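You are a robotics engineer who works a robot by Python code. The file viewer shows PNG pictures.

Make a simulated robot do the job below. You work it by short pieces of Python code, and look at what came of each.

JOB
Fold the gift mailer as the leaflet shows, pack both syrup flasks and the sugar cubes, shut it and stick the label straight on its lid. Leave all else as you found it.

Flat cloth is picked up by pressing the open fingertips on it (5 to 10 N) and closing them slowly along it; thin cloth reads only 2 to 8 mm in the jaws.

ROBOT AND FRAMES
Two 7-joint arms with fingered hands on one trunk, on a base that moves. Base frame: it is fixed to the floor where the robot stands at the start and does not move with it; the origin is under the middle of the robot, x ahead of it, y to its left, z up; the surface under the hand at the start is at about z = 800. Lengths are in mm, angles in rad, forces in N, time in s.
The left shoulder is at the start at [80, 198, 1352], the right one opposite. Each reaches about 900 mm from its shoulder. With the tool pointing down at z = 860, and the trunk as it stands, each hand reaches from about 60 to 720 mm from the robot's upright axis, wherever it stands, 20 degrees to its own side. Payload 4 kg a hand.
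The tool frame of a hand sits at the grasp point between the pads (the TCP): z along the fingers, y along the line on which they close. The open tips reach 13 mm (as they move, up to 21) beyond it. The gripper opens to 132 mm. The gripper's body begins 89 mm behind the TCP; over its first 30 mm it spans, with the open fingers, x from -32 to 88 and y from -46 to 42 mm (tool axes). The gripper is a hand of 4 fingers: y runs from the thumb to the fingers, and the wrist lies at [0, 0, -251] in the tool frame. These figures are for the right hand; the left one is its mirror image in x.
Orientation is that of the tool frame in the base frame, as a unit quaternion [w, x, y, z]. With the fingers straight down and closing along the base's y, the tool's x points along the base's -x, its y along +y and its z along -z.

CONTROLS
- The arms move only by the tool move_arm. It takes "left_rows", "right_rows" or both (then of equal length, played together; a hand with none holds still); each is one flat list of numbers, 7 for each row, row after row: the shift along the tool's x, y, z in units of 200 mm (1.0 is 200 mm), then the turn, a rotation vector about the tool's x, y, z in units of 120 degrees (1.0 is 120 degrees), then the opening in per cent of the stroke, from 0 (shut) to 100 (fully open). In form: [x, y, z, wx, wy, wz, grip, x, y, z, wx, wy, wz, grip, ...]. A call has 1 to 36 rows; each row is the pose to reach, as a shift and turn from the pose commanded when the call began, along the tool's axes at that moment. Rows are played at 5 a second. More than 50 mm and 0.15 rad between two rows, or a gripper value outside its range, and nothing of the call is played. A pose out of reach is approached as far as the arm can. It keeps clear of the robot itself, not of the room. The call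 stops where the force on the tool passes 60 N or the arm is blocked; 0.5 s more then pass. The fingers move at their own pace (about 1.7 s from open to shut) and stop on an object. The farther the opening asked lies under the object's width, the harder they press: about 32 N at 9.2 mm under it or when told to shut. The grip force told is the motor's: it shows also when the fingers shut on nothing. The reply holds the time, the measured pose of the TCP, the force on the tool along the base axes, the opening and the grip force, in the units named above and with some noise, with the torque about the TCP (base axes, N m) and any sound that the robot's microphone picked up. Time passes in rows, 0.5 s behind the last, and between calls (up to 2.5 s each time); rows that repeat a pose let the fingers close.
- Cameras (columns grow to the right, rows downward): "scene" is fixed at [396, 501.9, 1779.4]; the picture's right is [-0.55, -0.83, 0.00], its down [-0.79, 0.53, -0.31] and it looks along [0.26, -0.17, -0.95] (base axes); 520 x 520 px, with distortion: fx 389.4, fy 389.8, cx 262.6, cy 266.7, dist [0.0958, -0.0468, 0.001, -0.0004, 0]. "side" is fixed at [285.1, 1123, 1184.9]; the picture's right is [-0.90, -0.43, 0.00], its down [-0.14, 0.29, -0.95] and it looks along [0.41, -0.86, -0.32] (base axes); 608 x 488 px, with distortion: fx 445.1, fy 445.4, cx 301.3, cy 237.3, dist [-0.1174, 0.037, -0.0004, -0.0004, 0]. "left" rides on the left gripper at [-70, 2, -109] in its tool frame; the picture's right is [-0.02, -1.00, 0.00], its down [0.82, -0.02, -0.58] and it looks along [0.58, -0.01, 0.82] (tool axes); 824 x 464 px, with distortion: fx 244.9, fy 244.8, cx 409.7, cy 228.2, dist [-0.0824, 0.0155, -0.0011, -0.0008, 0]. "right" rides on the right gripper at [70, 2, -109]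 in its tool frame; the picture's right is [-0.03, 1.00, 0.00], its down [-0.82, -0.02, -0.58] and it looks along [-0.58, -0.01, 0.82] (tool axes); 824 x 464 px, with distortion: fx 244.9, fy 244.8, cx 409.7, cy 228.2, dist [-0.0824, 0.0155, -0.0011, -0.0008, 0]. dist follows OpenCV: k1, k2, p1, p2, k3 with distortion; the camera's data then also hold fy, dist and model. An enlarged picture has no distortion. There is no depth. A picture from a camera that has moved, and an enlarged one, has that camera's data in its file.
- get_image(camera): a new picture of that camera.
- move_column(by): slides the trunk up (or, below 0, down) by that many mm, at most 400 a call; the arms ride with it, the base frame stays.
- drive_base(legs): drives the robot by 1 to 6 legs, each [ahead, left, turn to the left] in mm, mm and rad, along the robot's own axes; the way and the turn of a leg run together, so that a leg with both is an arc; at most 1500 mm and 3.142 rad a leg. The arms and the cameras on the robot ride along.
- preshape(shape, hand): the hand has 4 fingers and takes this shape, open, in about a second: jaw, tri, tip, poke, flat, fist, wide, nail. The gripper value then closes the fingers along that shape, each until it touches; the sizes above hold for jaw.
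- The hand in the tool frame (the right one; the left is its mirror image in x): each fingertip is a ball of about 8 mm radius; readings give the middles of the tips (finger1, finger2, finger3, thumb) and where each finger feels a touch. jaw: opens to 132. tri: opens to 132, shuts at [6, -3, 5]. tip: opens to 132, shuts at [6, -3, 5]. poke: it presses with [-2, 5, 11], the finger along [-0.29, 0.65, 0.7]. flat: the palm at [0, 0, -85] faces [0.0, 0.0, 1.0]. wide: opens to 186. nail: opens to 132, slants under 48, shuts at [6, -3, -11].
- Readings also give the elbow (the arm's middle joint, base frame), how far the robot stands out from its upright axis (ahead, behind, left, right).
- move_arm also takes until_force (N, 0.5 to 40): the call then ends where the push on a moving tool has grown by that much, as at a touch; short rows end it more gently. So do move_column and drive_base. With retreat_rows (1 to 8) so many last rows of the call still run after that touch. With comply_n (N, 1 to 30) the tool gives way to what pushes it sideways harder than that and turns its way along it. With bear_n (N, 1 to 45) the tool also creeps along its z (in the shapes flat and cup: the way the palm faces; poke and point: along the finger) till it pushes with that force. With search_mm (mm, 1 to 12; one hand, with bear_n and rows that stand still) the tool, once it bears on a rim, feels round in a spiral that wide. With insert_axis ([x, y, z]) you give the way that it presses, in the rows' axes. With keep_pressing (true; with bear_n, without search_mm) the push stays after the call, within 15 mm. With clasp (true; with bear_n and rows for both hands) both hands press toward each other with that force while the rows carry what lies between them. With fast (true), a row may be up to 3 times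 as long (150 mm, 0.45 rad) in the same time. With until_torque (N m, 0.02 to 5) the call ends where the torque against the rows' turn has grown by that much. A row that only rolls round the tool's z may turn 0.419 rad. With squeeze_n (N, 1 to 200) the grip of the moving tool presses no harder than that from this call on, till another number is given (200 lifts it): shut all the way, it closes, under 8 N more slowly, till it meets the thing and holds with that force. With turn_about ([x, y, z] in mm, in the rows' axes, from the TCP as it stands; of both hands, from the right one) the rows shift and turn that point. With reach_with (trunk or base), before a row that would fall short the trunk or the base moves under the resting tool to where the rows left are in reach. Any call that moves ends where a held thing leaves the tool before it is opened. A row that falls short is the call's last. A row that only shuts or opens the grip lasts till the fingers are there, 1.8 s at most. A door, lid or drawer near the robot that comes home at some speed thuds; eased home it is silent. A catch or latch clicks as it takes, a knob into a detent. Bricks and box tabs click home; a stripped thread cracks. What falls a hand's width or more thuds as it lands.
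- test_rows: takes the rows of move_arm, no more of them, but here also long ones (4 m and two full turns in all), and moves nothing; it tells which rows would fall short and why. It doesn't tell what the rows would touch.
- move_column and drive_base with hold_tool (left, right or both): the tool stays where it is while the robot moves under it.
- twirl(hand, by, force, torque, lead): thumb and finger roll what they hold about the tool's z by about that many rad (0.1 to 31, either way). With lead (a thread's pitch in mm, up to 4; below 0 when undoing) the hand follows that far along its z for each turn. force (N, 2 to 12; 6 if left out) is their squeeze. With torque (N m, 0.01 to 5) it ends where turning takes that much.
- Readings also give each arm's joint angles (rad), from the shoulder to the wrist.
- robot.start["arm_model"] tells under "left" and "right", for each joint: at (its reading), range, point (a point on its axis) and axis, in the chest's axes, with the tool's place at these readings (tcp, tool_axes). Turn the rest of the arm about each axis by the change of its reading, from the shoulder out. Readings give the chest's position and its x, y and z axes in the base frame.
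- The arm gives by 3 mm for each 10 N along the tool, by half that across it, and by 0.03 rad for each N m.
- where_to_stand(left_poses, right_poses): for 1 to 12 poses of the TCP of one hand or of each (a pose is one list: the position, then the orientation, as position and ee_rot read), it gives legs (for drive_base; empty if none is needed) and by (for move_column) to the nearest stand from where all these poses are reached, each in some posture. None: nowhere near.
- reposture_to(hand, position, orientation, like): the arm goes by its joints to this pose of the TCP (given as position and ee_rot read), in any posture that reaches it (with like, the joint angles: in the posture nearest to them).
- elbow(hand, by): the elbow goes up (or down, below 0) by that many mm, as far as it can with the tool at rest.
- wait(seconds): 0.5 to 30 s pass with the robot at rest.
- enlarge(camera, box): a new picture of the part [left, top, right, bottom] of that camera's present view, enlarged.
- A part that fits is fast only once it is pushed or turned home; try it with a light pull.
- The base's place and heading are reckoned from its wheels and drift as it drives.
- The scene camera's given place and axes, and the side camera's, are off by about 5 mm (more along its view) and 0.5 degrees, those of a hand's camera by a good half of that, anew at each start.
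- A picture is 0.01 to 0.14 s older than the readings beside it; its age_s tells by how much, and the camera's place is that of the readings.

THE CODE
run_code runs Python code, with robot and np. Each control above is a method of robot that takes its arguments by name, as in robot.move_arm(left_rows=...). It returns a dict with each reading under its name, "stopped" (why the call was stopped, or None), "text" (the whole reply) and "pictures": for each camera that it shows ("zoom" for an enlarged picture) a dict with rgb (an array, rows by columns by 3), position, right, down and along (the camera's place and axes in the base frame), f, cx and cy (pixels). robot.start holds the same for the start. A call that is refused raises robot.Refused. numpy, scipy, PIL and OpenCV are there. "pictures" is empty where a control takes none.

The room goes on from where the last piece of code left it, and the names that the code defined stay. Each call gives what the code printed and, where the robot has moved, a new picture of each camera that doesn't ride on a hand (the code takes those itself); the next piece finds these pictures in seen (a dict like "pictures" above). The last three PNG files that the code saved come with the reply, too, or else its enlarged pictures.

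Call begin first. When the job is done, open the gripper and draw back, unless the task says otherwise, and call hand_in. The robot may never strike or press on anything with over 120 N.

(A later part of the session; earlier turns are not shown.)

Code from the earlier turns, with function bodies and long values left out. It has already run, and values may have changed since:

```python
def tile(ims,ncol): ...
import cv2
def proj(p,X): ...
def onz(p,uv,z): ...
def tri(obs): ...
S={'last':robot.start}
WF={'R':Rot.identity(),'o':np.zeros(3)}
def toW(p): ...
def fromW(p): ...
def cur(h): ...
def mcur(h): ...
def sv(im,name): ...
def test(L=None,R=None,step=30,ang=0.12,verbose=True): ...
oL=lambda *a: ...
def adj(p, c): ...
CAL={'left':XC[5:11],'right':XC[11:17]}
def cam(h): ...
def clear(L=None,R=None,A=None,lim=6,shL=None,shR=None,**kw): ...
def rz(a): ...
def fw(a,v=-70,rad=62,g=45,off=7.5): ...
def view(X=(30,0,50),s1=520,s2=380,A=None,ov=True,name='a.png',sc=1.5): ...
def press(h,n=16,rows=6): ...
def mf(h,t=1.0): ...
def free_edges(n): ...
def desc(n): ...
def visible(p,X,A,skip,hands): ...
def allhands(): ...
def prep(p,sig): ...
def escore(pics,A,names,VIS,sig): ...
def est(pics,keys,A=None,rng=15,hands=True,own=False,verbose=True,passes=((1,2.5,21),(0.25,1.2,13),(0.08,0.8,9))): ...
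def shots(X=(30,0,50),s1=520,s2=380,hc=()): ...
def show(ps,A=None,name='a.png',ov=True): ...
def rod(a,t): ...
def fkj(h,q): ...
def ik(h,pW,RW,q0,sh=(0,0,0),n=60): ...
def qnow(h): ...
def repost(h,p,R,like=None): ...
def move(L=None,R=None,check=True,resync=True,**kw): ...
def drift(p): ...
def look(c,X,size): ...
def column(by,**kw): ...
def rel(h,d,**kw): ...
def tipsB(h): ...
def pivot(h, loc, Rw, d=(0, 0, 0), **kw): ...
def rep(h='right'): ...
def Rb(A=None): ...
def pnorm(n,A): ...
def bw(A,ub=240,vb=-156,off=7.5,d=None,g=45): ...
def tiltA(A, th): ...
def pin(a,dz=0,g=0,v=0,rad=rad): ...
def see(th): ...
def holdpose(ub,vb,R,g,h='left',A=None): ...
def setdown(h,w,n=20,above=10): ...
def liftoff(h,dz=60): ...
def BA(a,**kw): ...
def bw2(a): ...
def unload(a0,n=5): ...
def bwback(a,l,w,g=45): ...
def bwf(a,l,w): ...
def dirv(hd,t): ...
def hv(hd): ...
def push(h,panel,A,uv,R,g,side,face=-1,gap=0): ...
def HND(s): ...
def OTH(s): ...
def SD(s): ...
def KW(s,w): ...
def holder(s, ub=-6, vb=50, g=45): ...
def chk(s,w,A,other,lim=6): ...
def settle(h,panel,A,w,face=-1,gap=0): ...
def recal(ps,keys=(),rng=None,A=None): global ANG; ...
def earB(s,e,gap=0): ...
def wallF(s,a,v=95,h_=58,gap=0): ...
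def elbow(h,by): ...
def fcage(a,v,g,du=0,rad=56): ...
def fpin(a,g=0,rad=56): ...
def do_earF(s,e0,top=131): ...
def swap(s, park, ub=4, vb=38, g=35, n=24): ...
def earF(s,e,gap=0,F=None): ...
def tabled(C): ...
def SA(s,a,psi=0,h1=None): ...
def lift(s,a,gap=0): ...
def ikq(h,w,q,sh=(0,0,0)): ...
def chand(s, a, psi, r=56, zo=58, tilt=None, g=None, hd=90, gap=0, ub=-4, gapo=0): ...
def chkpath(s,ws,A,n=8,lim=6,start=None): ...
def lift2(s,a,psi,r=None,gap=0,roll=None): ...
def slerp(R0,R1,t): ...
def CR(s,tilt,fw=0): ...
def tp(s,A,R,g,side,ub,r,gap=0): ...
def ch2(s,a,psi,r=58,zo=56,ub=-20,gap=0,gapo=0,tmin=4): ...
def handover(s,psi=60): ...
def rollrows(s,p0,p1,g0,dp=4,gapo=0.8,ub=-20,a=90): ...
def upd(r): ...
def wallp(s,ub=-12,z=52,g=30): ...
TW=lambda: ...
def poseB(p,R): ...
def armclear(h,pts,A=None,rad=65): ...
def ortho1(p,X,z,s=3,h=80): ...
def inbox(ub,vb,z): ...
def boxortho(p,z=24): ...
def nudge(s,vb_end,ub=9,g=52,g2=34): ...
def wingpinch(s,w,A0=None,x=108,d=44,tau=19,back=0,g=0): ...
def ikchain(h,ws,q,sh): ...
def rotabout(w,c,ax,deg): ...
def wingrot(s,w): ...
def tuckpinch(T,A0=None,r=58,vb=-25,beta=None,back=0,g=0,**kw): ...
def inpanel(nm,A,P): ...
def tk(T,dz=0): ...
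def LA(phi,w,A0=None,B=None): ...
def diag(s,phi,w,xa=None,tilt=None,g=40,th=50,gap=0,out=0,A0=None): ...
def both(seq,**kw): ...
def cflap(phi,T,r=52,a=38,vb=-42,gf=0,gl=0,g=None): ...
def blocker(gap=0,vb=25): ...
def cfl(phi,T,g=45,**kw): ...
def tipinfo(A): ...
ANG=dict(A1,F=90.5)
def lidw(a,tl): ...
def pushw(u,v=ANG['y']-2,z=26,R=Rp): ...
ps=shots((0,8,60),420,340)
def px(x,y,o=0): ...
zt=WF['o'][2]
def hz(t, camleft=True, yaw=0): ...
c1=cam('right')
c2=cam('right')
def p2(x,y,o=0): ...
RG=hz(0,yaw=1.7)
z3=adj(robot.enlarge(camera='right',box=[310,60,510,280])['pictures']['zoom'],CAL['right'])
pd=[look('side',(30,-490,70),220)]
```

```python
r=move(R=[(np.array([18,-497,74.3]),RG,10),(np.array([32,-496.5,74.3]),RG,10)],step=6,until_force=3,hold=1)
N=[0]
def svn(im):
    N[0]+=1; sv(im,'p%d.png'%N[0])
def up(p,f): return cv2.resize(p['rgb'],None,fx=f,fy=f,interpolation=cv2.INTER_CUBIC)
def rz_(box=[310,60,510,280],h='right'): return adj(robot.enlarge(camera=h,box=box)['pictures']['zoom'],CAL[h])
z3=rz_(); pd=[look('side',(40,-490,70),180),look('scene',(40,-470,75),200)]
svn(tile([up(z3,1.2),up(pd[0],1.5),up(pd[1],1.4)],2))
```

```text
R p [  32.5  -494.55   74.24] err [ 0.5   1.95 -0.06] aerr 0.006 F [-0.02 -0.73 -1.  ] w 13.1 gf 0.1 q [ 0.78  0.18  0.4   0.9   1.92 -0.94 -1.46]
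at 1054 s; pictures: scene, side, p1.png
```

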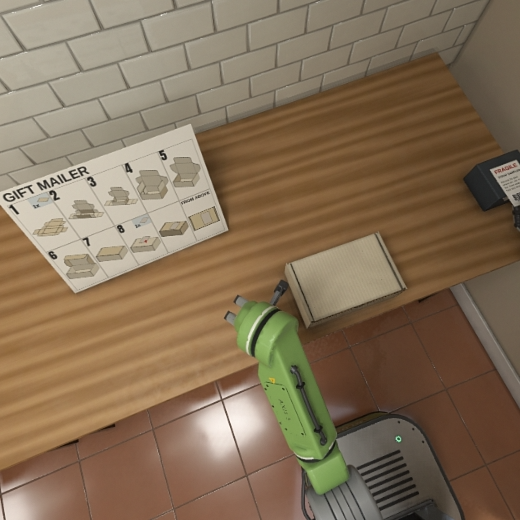

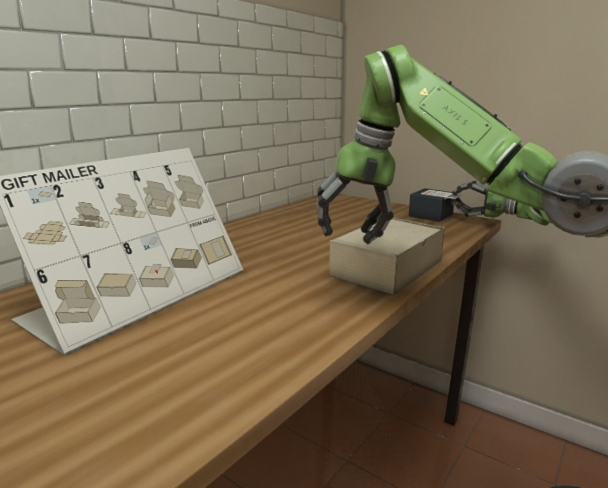

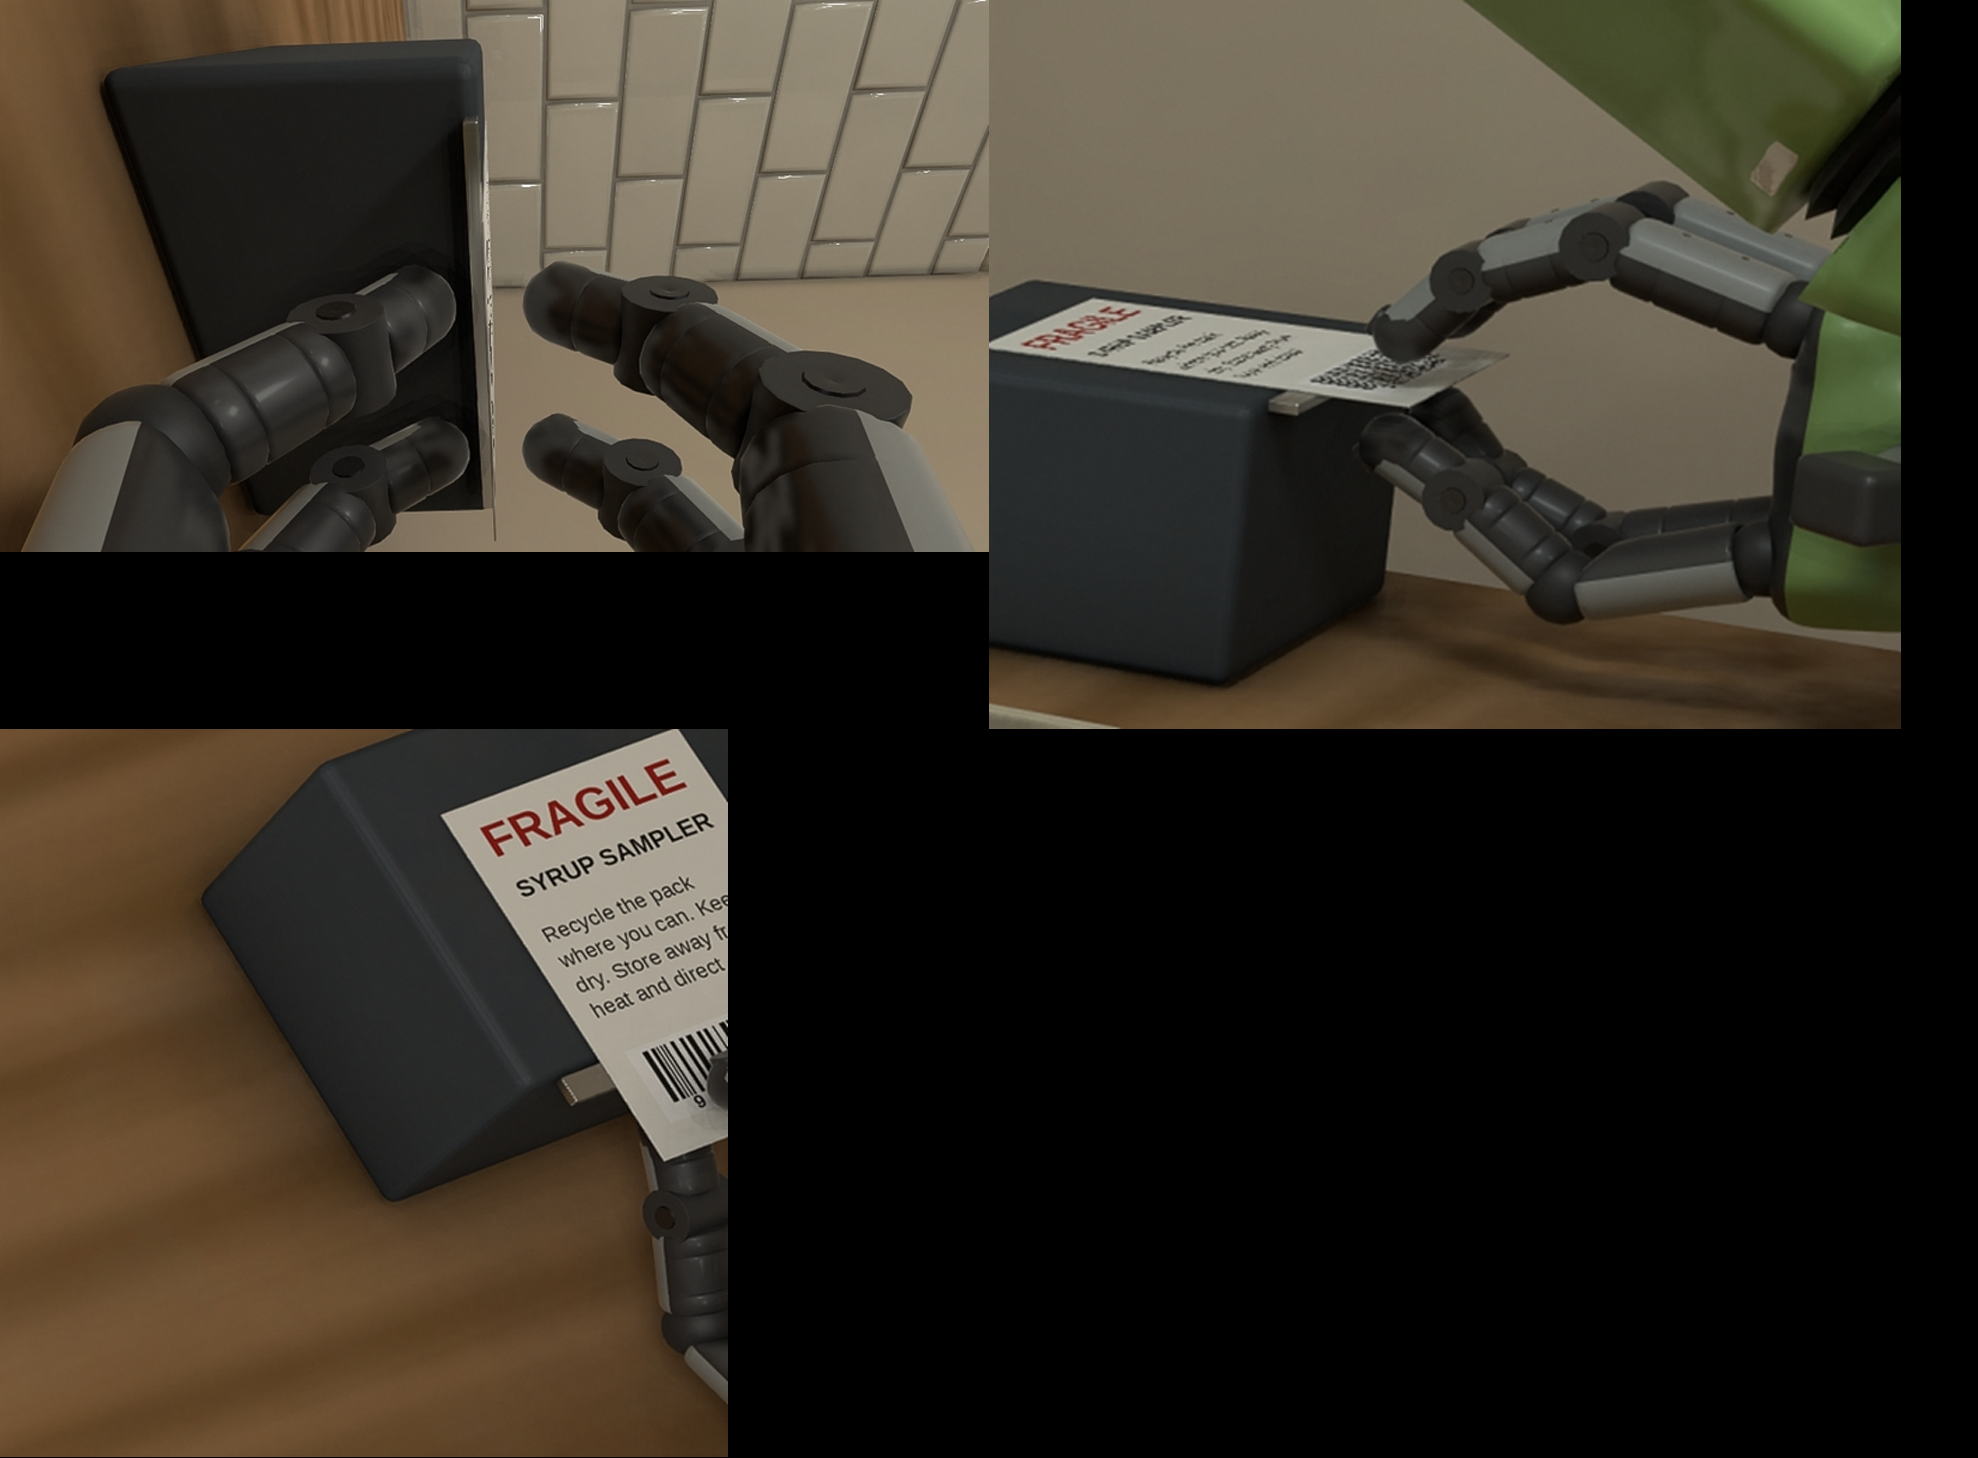

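```python
r=move(R=[(None,None,0)],hold=3,squeeze_n=12,check=False)
print(S['last'].get('right_touch'),S['last']['right_fingertips'], mf('right',0.5))
za=rz_(); pa=look('side',(50,-490,70),220)
r=rel('right',RG.apply([0,1.0,-12]),step=3,until_force=6); print(mf('right',0.5))
zb=rz_(); pb=look('side',(50,-490,70),220)
svn(tile([up(za,1.15),up(pa,1.5),up(zb,1.15),up(pb,1.5)],2))
```

```text
R p [  32.41 -494.99   73.94] err [-0.1  -0.44 -0.3 ] aerr 0.006 F [-0.65 -0.27  0.1 ] w 0.1 gf 11.9 q [ 0.78  0.18  0.4   0.9   1.92 -0.95 -1.46]
[[17.8, 0.9, 4.2], [-18.3, 0.3, 5.1], [-17.4, -0.4, 4.7], [18.0, 0.0, 3.2]] [[18.2, 6.1, 4.2], [-18.0, 6.6, 4.6], [-17.4, -4.8, 3.9], [17.7, -5.4, 4.3]] [ 0.09 -0.11 -0.16]
R p [  20.64 -497.41   75.34] err [ 0.13 -2.5   0.1 ] aerr 0.006 F [-0.9  -0.12 -0.9 ] w 0.1 gf 12.0 q [ 0.8   0.14  0.42  0.93  1.91 -0.97 -1.43]
[ 0.17 -0.09  0.22]
at 1058 s; pictures: scene, side, p2.png
```

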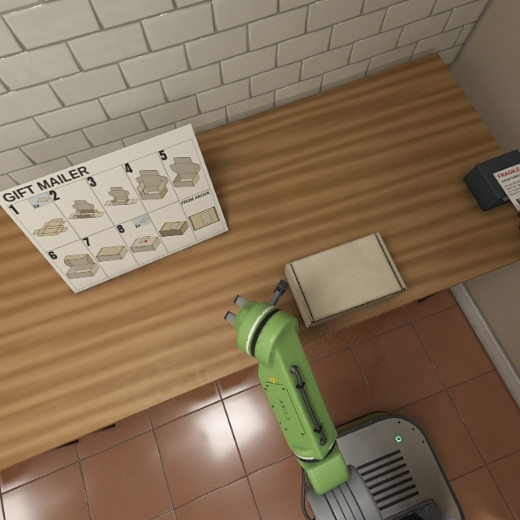

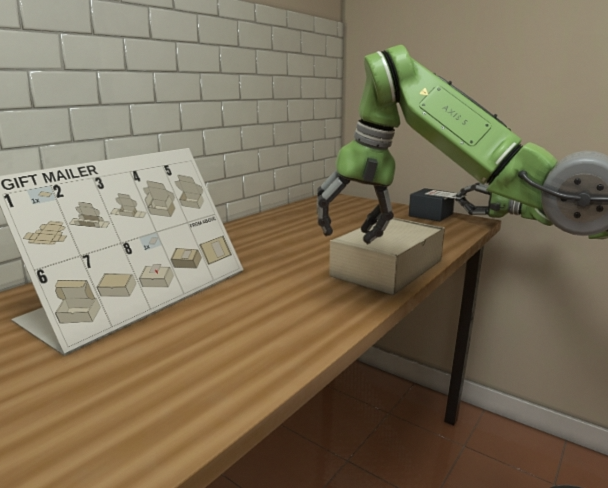

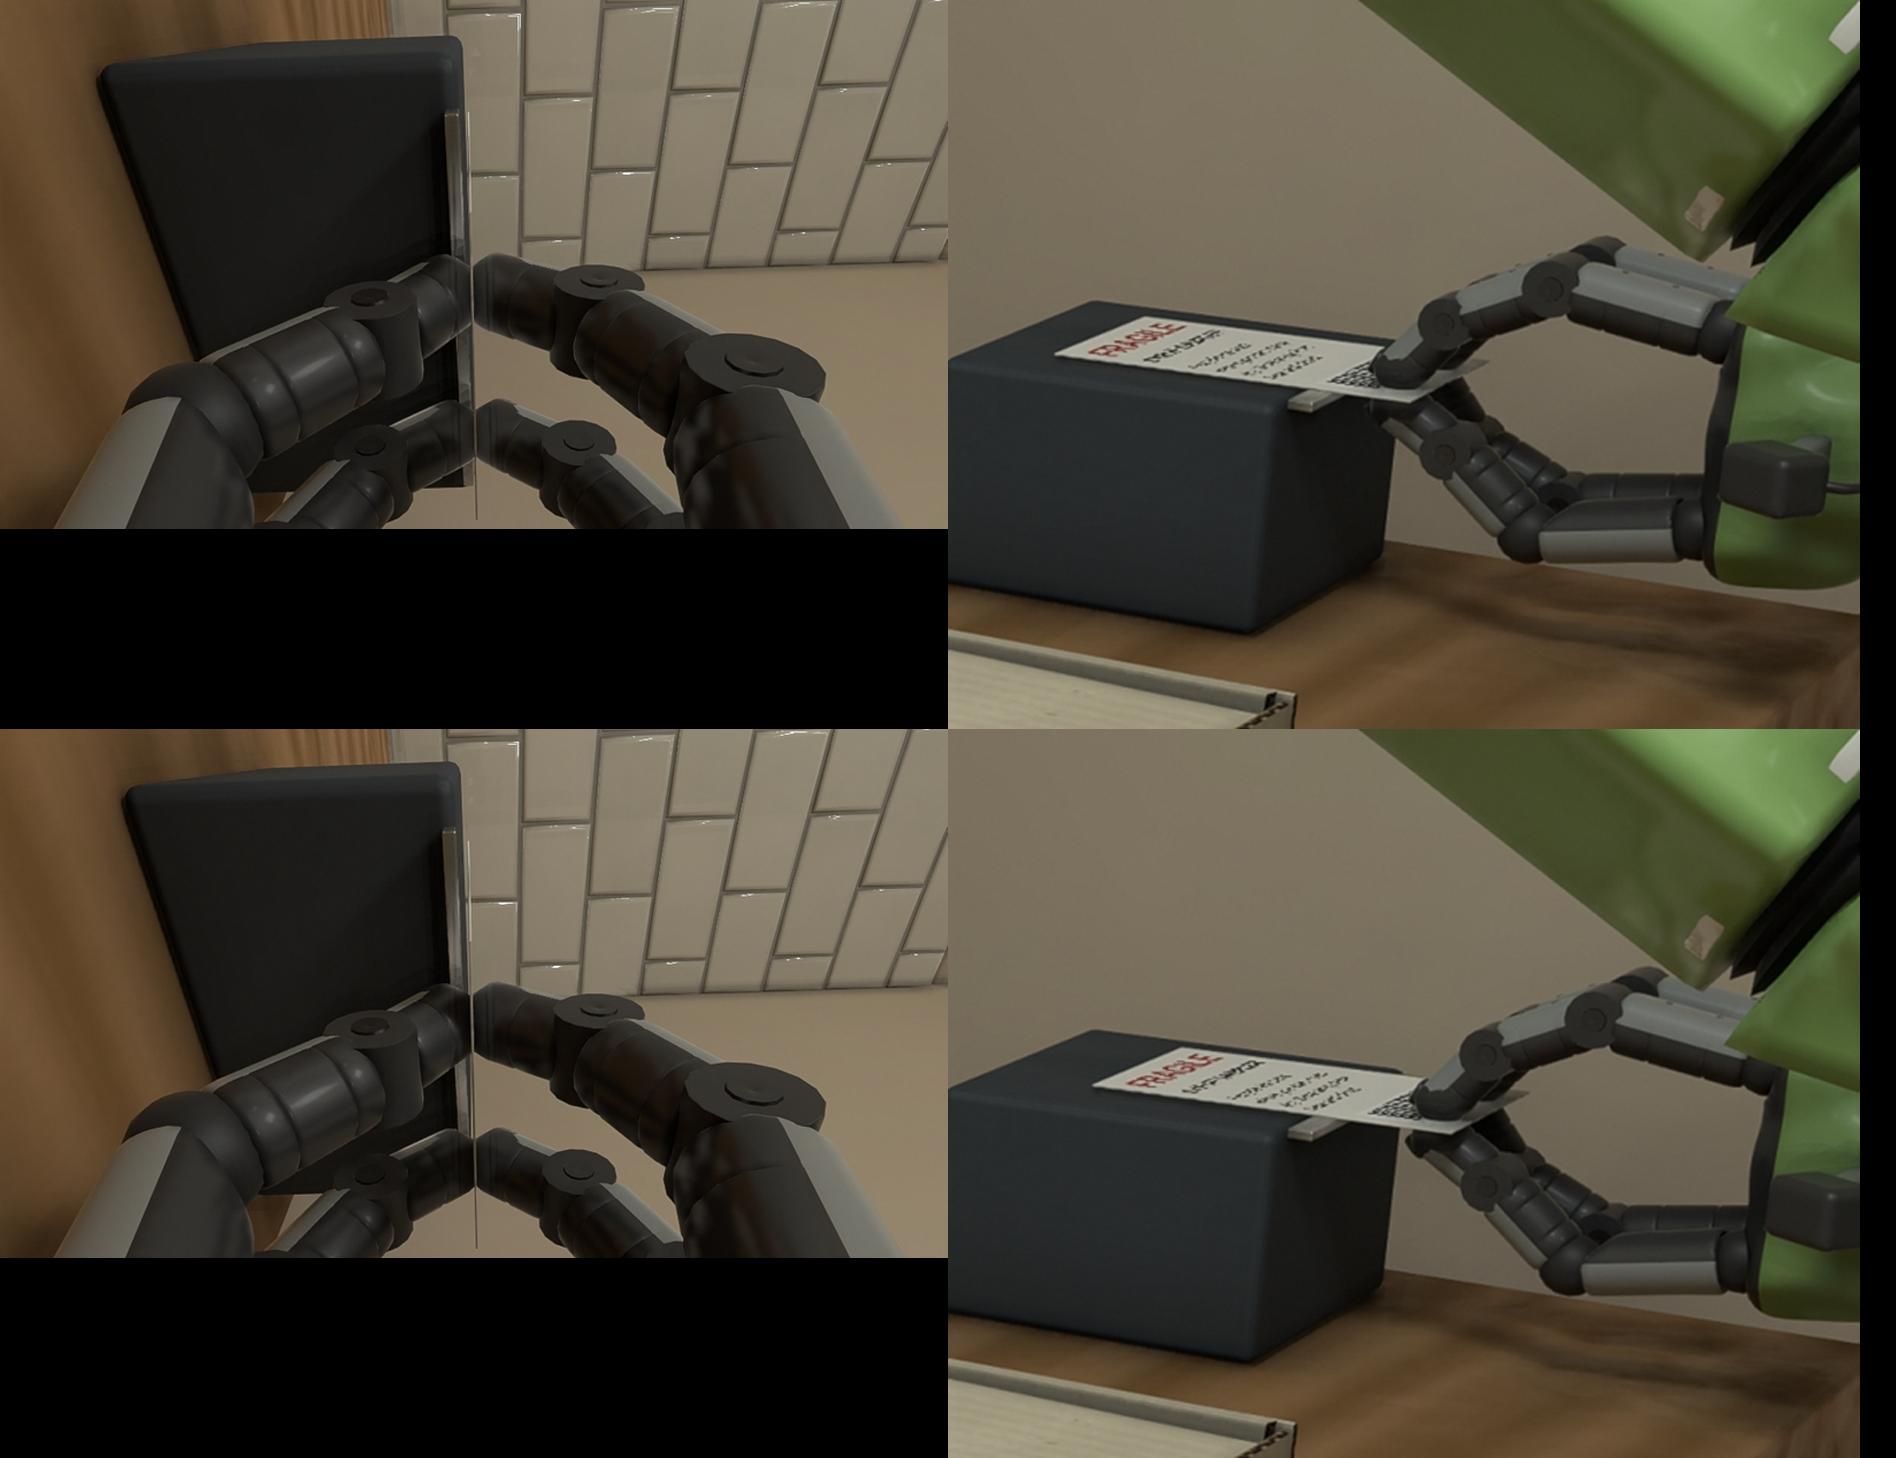

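```python
r=rel('right',[-20,0,10],step=4,until_force=5)
r=rel('right',[-15,0,45],step=8); upd(robot.wait(seconds=1))
zb=rz_(); pb=look('side',(30,-490,100),260)
svn(tile([up(zb,1.15),up(pb,1.5)],2))
```

```text
R p [   1.31 -497.19   85.54] err [ 0.8  -2.28  0.3 ] aerr 0.006 F [-0.56  0.58  0.  ] w 0.1 gf 12.0 q [ 0.83  0.07  0.47  1.    1.88 -1.   -1.35]
R p [ -15.28 -496.8   130.64] err [-0.79 -1.89  0.4 ] aerr 0.006 F [0.07 0.12 0.7 ] w 0.1 gf 12.6 q [ 0.86 -0.04  0.59  1.12  1.77 -1.04 -1.16]
at 1062 s; pictures: scene, side, p3.png
```

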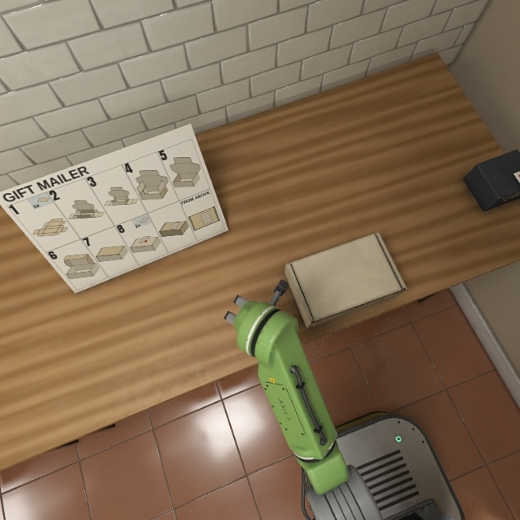

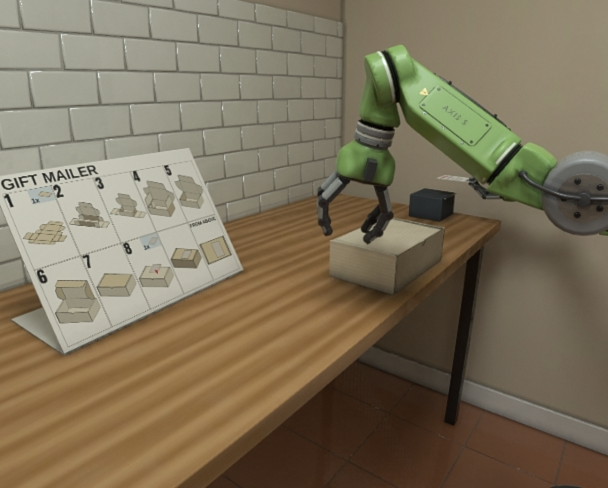

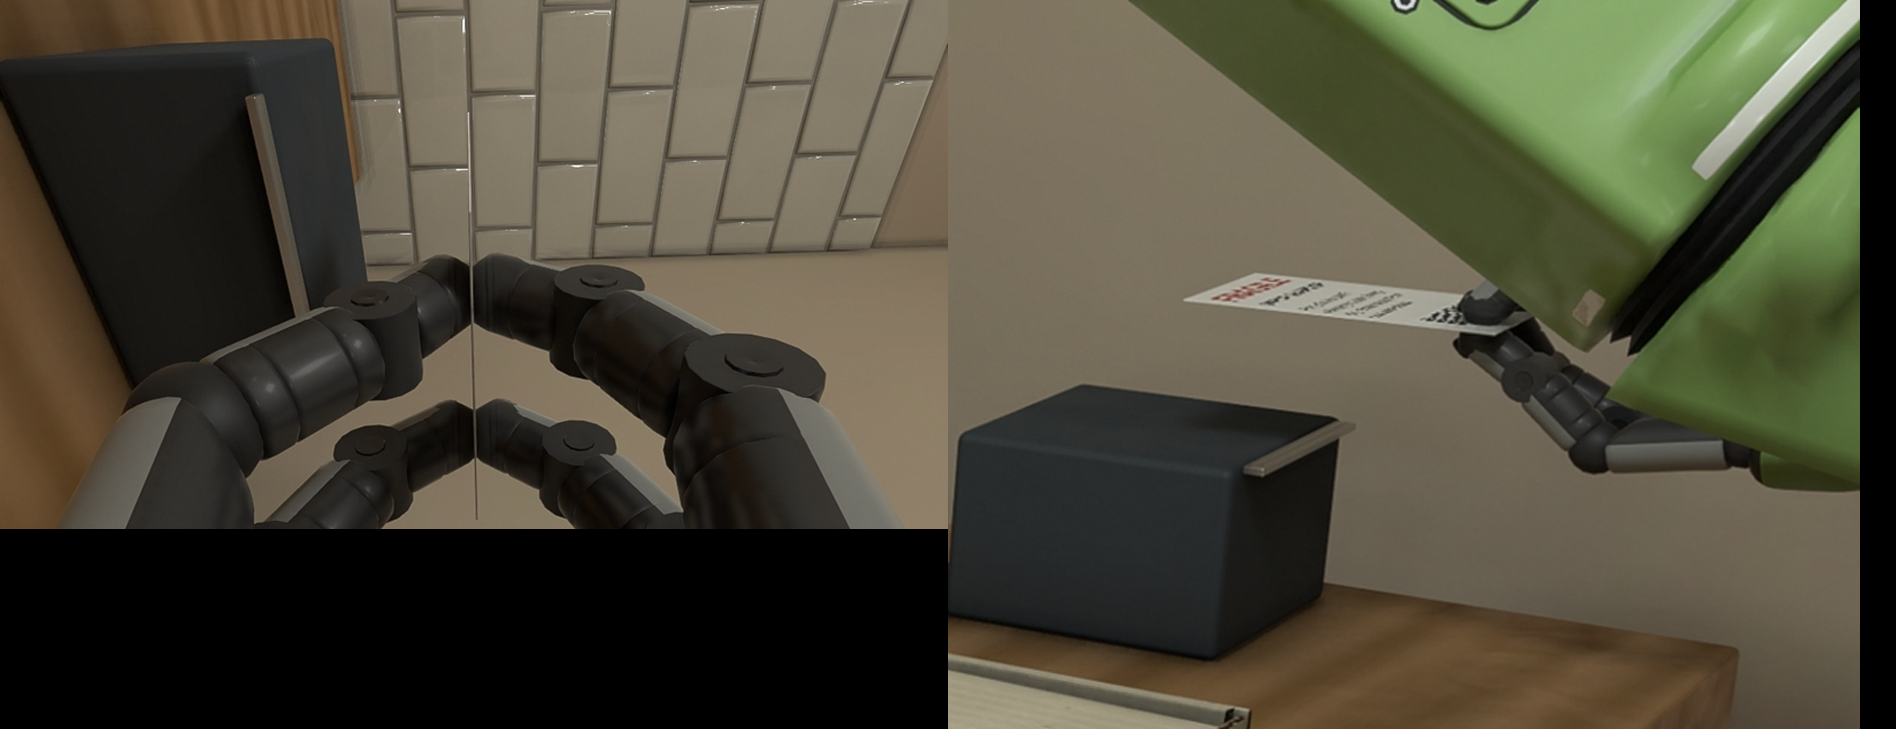

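```python
wsR=[(np.array([-30,-400,165.]),hz(8,yaw=1),0),(np.array([-45,-200,170.]),hz(16,yaw=0.6),0),(np.array([-48,-11,160.]),hz(18,yaw=0.6),0)]
print(test(None,wsR))
q=qnow('right'); w0=cur('right')
for w in wsR:
    for t in(0.25,0.5,0.75,1):
        q,s=ikq('right',(w0[0]*(1-t)+w[0]*t,slerp(w0[1],w[1],t)),q); print(s)
    w0=w
for sh in[(0,0,0),(30,0,0),(0,-50,0)]:
  for tl in(20,30):
    for ch in(0,-180):
        q,s=ikq('left',(np.array([66,-11,108.]),oL(ch,tl,0)),qnow('left'),sh); print(sh,tl,ch,s)
print(fromW(seen['scene']['position']),fromW(seen['side']['position']))
```

```text
TEST 18 rows: ['every row is in reach']
True
[ 0.82 -0.15  0.67  1.21  1.65 -1.   -1.06] e0.000 wr[-269.43 -477.94  147.82]
[ 0.78 -0.24  0.75  1.29  1.54 -0.98 -0.95] e0.000 wr[-272.86 -453.44  165.26]
[ 0.74 -0.33  0.82  1.35  1.42 -0.97 -0.84] e0.000 wr[-275.99 -428.92  182.69]
[ 0.69 -0.42  0.89  1.42  1.31 -0.97 -0.73] e0.000 wr[-278.81 -404.4   200.08]
[ 0.57 -0.56  0.95  1.51  1.12 -0.89 -0.61] e0.000 wr[-281.22 -353.92  209.99]
[ 0.42 -0.68  1.02  1.58  0.9  -0.81 -0.44] e0.000 wr[-283.33 -303.46  219.83]
[ 0.25 -0.79  1.1   1.61  0.61 -0.75 -0.21] e0.001 wr[-285.15 -253.01  229.62]
[ 0.06 -0.86  1.17  1.61  0.29 -0.73  0.09] e0.001 wr[-286.66 -202.55  239.36]
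[-0.13 -0.87  1.19  1.59 -0.   -0.74  0.38] e0.000 wr[-286.77 -155.27  238.95]
[-0.3  -0.83  1.19  1.56 -0.23 -0.82  0.65] e0.001 wr[-286.91 -107.99  238.51]
[-0.46 -0.75  1.17  1.5  -0.38 -0.93  0.86] e0.000 wr[-286.98  -60.75  238.07]
[-0.59 -0.65  1.15  1.42 -0.47 -1.04  1.01] e0.000 wr[-287.03  -13.51  237.64]
(0, 0, 0) 20 0 [-0.4   0.59  0.87  0.36  0.43 -1.8   2.51] e0.000 wr[-20.02 -10.94 344.14]
(0, 0, 0) 20 -180 [-0.4   0.66  0.51  0.78  0.53 -1.99 -0.55] e0.000 wr[-20.06 -10.95 344.12]
(0, 0, 0) 30 0 [-0.43  0.36  0.97  0.55  0.3  -1.68  2.48] e0.000 wr[-59.69 -10.95 325.61]
(0, 0, 0) 30 -180 [-0.43  0.47  0.61  0.93  0.38 -1.84 -0.61] e0.000 wr[-59.84 -10.92 325.61]
(30, 0, 0) 20 0 [-0.42  0.41  1.03  0.43  0.46 -1.88  2.56] e0.000 wr[-20.01 -10.93 344.14]
(30, 0, 0) 20 -180 [-0.42  0.52  0.62  0.88  0.58 -2.1  -0.48] e0.000 wr[-20.04 -10.95 344.12]
(30, 0, 0) 30 0 [-0.45  0.21  1.09  0.63  0.32 -1.74  2.53] e0.000 wr[-59.69 -10.95 325.61]
(30, 0, 0) 30 -180 [-0.45  0.34  0.69  1.03  0.41 -1.92 -0.56] e0.000 wr[-59.74 -10.95 325.59]
(0, -50, 0) 20 0 [-0.31  0.48  0.96  0.41  0.48 -1.84  2.45] e0.000 wr[-19.99 -10.96 344.13]
(0, -50, 0) 20 -180 [-0.31  0.57  0.57  0.86  0.59 -2.05 -0.6 ] e0.000 wr[-20.12 -10.94 344.14]
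(0, -50, 0) 30 0 [-0.34  0.26  1.04  0.62  0.36 -1.71  2.41] e0.000 wr[-59.81 -10.92 325.69]
(0, -50, 0) 30 -180 [-0.34  0.39  0.65  1.01  0.44 -1.88 -0.68] e0.000 wr[-59.73 -10.97 325.59]
[-183.66  294.59  977.54] [-441.85  870.37  383.04]
at 1062 s; pictures: scene, side
```

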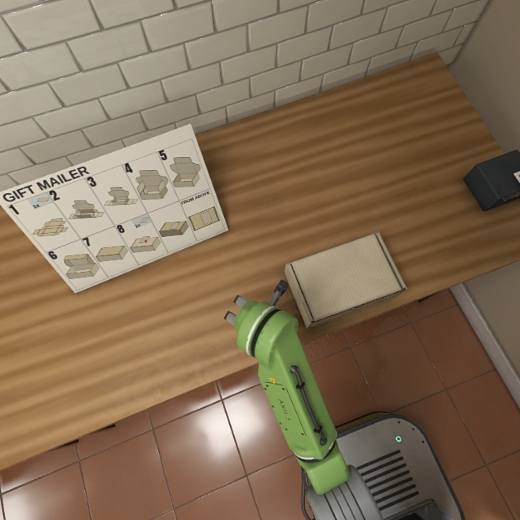

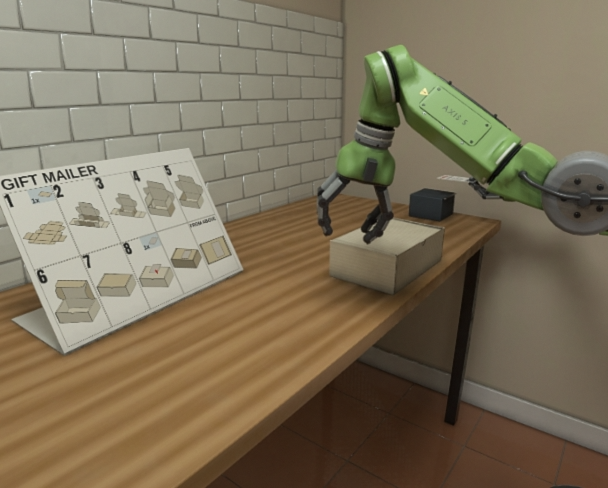

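```python
move(L=[(np.array([20,290,260.]),oL(-30,25,0),25)],step=25)
move(R=wsR,step=20)
ps=shots((0,0,90),330,300,('right',))
svn(tile([up(ps[0],1.8),up(ps[1],1.6),up(ps[2],1.1)],2))
```

```text
L p [ 18.06 288.4  260.44] err [-1.94 -1.6   0.44] aerr 0.002 F [-0.02 -0.32 -0.3 ] w 33.4 gf 0.1 q [ 0.17  0.26  1.44  0.56  0.93 -2.31  1.76]
  >> stopped in row 15 (right hand): the arm was blocked (arm near the robot's body); the commanded pose is now the measured one | ["stopped in row 15 (right hand): the arm was blocked (arm near the robot's body); the commanded pose is now the measured one"]
R p [ -39.8  -269.57  170.74] err [0. 0. 0.] aerr 0.000 F [0.39 0.1  0.1 ] w 0.1 gf 11.6 q [ 0.32 -0.72  1.03  1.65  0.72 -0.81 -0.27]
Traceback (most recent call last):
  File "code169", line 2, in <module>
    move(R=wsR,step=20)
    ~~~~^^^^^^^^^^^^^^^
  File "code26", line 9, in move
    return _move(L=L,R=R,**kw)
  File "code15", line 34, in _move
    if not soft: raise Short('move ended early')
                 ^^^^^^^^^^^^^^^^^^^^^^^^^^^^^^^
Short: move ended early
at 1067 s; pictures: scene, side
```

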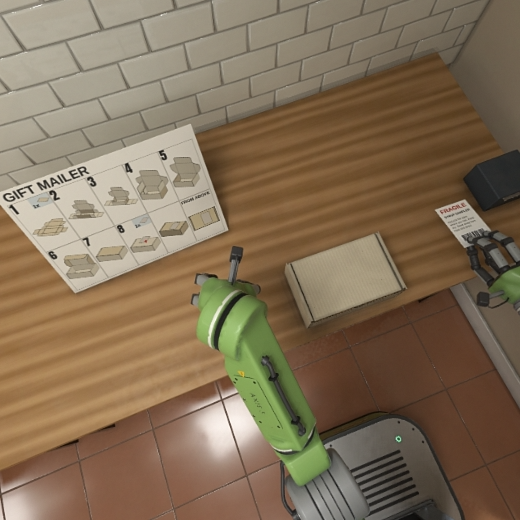

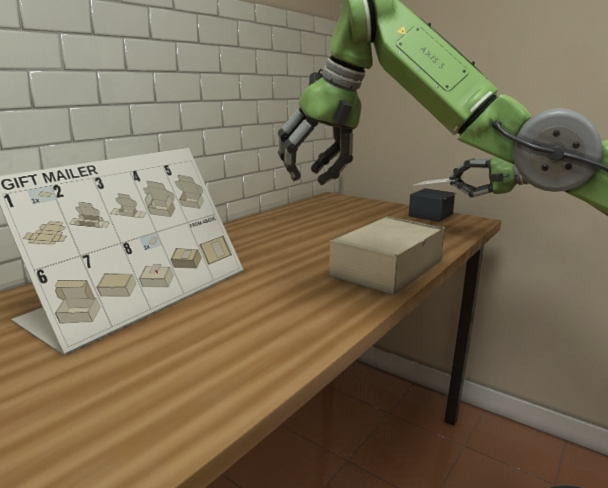

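```python
wsR=[(np.array([40,-260,175.]),hz(14,yaw=0.6),0),(np.array([35,-120,175.]),hz(17,yaw=0.6),0),(np.array([-15,-30,168.]),hz(18,yaw=0.6),0),(np.array([-48,-11,160.]),hz(18,yaw=0.6),0)]
move(R=wsR,step=20)
ps=shots((0,0,90),330,300,('right',))
svn(tile([up(ps[0],1.8),up(ps[1],1.6),up(ps[2],1.1)],2))
```

```text
R p [-48.45 -10.54 160.44] err [-0.45  0.46  0.44] aerr 0.004 F [-0.32  0.85 -0.1 ] w 0.1 gf 12.1 q [-0.59 -0.6   1.06  1.52 -0.43 -1.07  0.98]
at 1072 s; pictures: scene, side, p4.png
```

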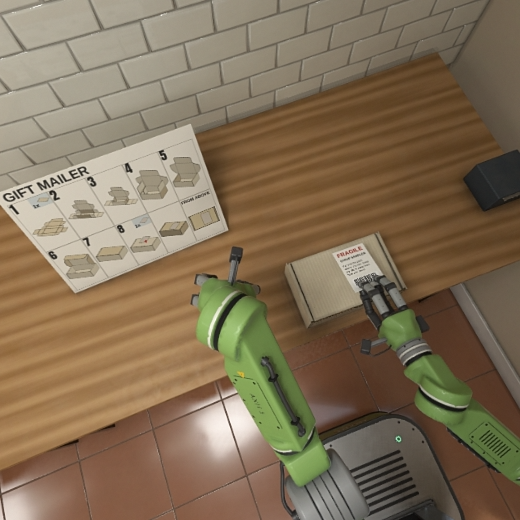

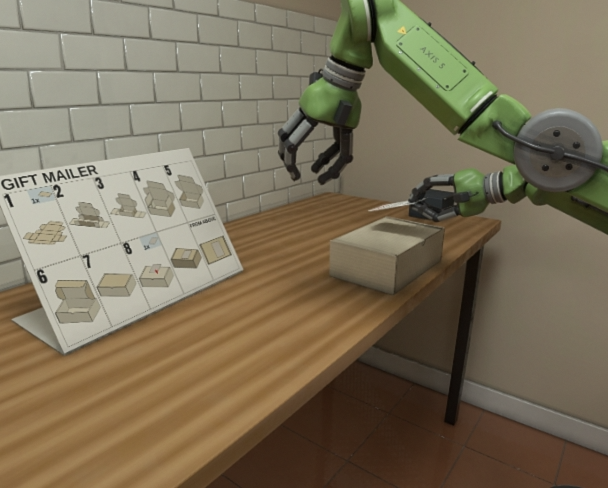

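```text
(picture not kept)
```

```python
def q_(x,y,s,o=0): return ((x-o+0.5)/s-0.5,(y+0.5)/s-0.5)
pR,RR=mcur('right')[:2]
PT={}
for nm,a,b in[('FL',(328,337),(1285,300)),('FR',(530,267),(1394,260)),('NL',(482,603),(1565,256)),('bBL',(20,403),(1076,464)),('bBR',(636,189),(1395,328)),('bFR',(825,574),(1735,394)),('bFL',(182,806),(1455,553))]:
    X,e=tri([(ps[0],q_(*a,1.8)),(ps[1],q_(*b,1.6,973))]); X=fromW(X); PT[nm]=X; print(nm,X,np.round(e,1),'tool',RR.inv().apply(X-pR),'box',Rb().inv().apply(X-[ANG['x'],ANG['y'],0]))
C=np.mean([PT[k] for k in('bBL','bBR','bFR','bFL')],0); print('centre',C)
hd=lambda d:np.degrees(np.arctan2(d[1],d[0]))
print('box yaw',hd(PT['bBL']-PT['bFL']),hd(PT['bBR']-PT['bFR']),hd(PT['bBL']-PT['bBR'])-90,hd(PT['bFL']-PT['bFR'])-90)
print('label yaw',hd(PT['FL']-PT['NL']),hd(PT['FL']-PT['FR'])-90, np.linalg.norm(PT['FL']-PT['NL']),np.linalg.norm(PT['FL']-PT['FR']))
print('tool yaw',hd(RR.apply([0,0,1])),RR.as_matrix())
```

```text
FL [ 51.36  28.82 129.96] [0. 0.] tool [ 37.98   1.68 104.86] box [ 50.41  18.55 129.96]
FR [ 48.79 -47.07 132.14] [2.5 2.5] tool [-37.87   2.81 100.74] box [ 47.07 -57.31 132.14]
NL [-59.66  27.   164.55] [2.1 2.1] tool [ 37.69   0.55 -11.43] box [-60.63  17.85 164.55]
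bBL [ 78.33 128.49  82.8 ] [0. 0.] tool [137.18 -34.75 146.31] box [ 78.39 117.94  82.8 ]
bBR [  79.61 -114.27   83.27] [0.1 0.1] tool [-105.58  -34.39  144.18] box [  77.21 -124.82   83.27]
bFR [ -75.61 -115.47   82.25] [0.2 0.2] tool [-104.73  -82.96   -3.26] box [ -78.02 -124.44   82.25]
bFL [-76.73 127.66  83.96] [0.6 0.6] tool [138.4  -81.19  -1.63] box [-76.67 118.69  83.96]
centre [ 1.4   6.6  83.07]
box yaw 0.30494527511350067 0.4421263261711567 0.30200515056654353 0.262858977184635
label yaw 0.9414694895689728 -1.9421237440058263 116.30109064904376 75.96874367991529
tool yaw 0.7938713612275057 [[-0.01  0.31  0.95]
 [ 1.    0.    0.01]
 [ 0.    0.95 -0.31]]
at 1072 s; pictures: none, as the robot has not moved
```

```python
ANG.update(x=1.4,y=6.6,yaw=0.33)
TL=20
def labw(h,yaw=0.2,du=0,dv=0,tl=None):
    R=hz(tl or TL,yaw=yaw); F=inbox(58+du,-20.6+dv,83.5+h)
    return (F-R.apply([0,1.0,104.9]),R,0)
print(labw(0)[0],clear(R=labw(0),lim=12))
move(R=[labw(20),labw(7)],step=8,until_force=3,hold=2)
def rect(p,o,ex,ey,a,b,s=4):
    # image with up=+ex, left=+ey ; a,b half sizes
    xs=np.arange(a,-a,-1/s); ys=np.arange(b,-b,-1/s); X,Y=np.meshgrid(xs,ys,indexing='ij')
    P=np.array(o)+X[...,None]*ex+Y[...,None]*ey; P=WF['R'].apply(P.reshape(-1,3)).reshape(P.shape)+WF['o']
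    uv=np.nan_to_num(proj(p,P),nan=-10).astype(np.float32)
    return cv2.remap(p['rgb'],uv[...,0],uv[...,1],cv2.INTER_CUBIC),xs,ys
def edge(im,xs,ys,axis,pos,span,sign,w=3.5):
    # axis 0: edge at x=pos running along y ; returns offset at 0 and slope(deg)
    g=cv2.GaussianBlur(im[...,2].astype(np.float32),(0,0),1.5); pts=[]
    A,B=(xs,ys) if axis==0 else (ys,xs); G=g if axis==0 else g.T
    ia=np.where(abs(A-pos)<w)[0]
    for b in np.arange(span[0],span[1],1.0):
        j=np.argmin(abs(B-b)); prof=G[ia,j-2:j+3].mean(1); d=-np.gradient(prof)*sign; k=int(np.argmax(d))
        if 0<k<len(d)-1 and d[k]>0.5:
            dk=0.5*(d[k-1]-d[k+1])/(d[k-1]-2*d[k]+d[k+1]); pts.append((b,A[ia[k]]+dk*(A[1]-A[0])))
    P=np.array(pts); m=np.ones(len(P),bool)
    for _ in range(5):
        c=np.polyfit(P[m,0],P[m,1],1); r=P[:,1]-np.polyval(c,P[:,0]); m=abs(r)<max(0.15,2*np.median(abs(r))*1.5)
    return round(c[1],2),round(np.degrees(np.arctan(c[0]))*(-1 if axis==0 else 1),2),int(m.sum())
def meas_label():
    ps=shots((0,0,90),330,260)
    p,R=mcur('right')[:2]; o=p+R.apply([0,1.2,46.7])
    im,xs,ys=rect(ps[0],o,R.apply([0,0,1]),R.apply([1,0,0]),70,50)
    e=[edge(im,xs,ys,1,38,(-50,52),-1),edge(im,xs,ys,1,-38,(-30,52),1),edge(im,xs,ys,0,58,(-33,33),-1)]; print('label L,R,far',e)
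    ib,xb,yb=rect(ps[0],inbox(0,0,83.3),Rb().apply([1,0,0]),Rb().apply([0,1,0]),95,140,3)
    return ps,im,ib,e,(xb,yb)
ps,im,ib,e,(xb,yb)=meas_label()
print('box back',edge(ib,xb,yb,0,77,(-100,100),-1),'right outer',edge(ib,xb,yb,1,-121.5,(-65,65),1),'lid left',edge(ib,xb,yb,1,110,(-65,65),-1,2.5),'lid right',edge(ib,xb,yb,1,-110,(-65,65),1,2.5))
svn(tile([im,ib,up(ps[1],1.4)],2)[:1300])
```

```text
[-39.4  -14.01 118.44] ['R.mid--F 6', 'R.dist--lid 9', 'R.mid--lid 7', 'R.mid--T 8']
R p [-40.4  -13.47 123.64] err [-1.    0.54 -1.8 ] aerr 0.004 F [ 0.    0.41 -0.7 ] w 0.1 gf 11.6 q [-0.57 -0.56  1.01  1.46 -0.44 -1.04  1.  ]
label L,R,far [(np.float64(38.25), np.float64(-0.03), 102), (np.float64(-37.71), np.float64(-0.04), 82), (np.float64(61.26), np.float64(-0.66), 21)]
box back (np.float64(75.59), np.float64(0.09), 200) right outer (np.float64(-121.27), np.float64(0.1), 130) lid left (np.float64(111.46), np.float64(-0.15), 130) lid right (np.float64(-108.71), np.float64(-0.43), 128)
at 1075 s; pictures: scene, side, p5.png
```

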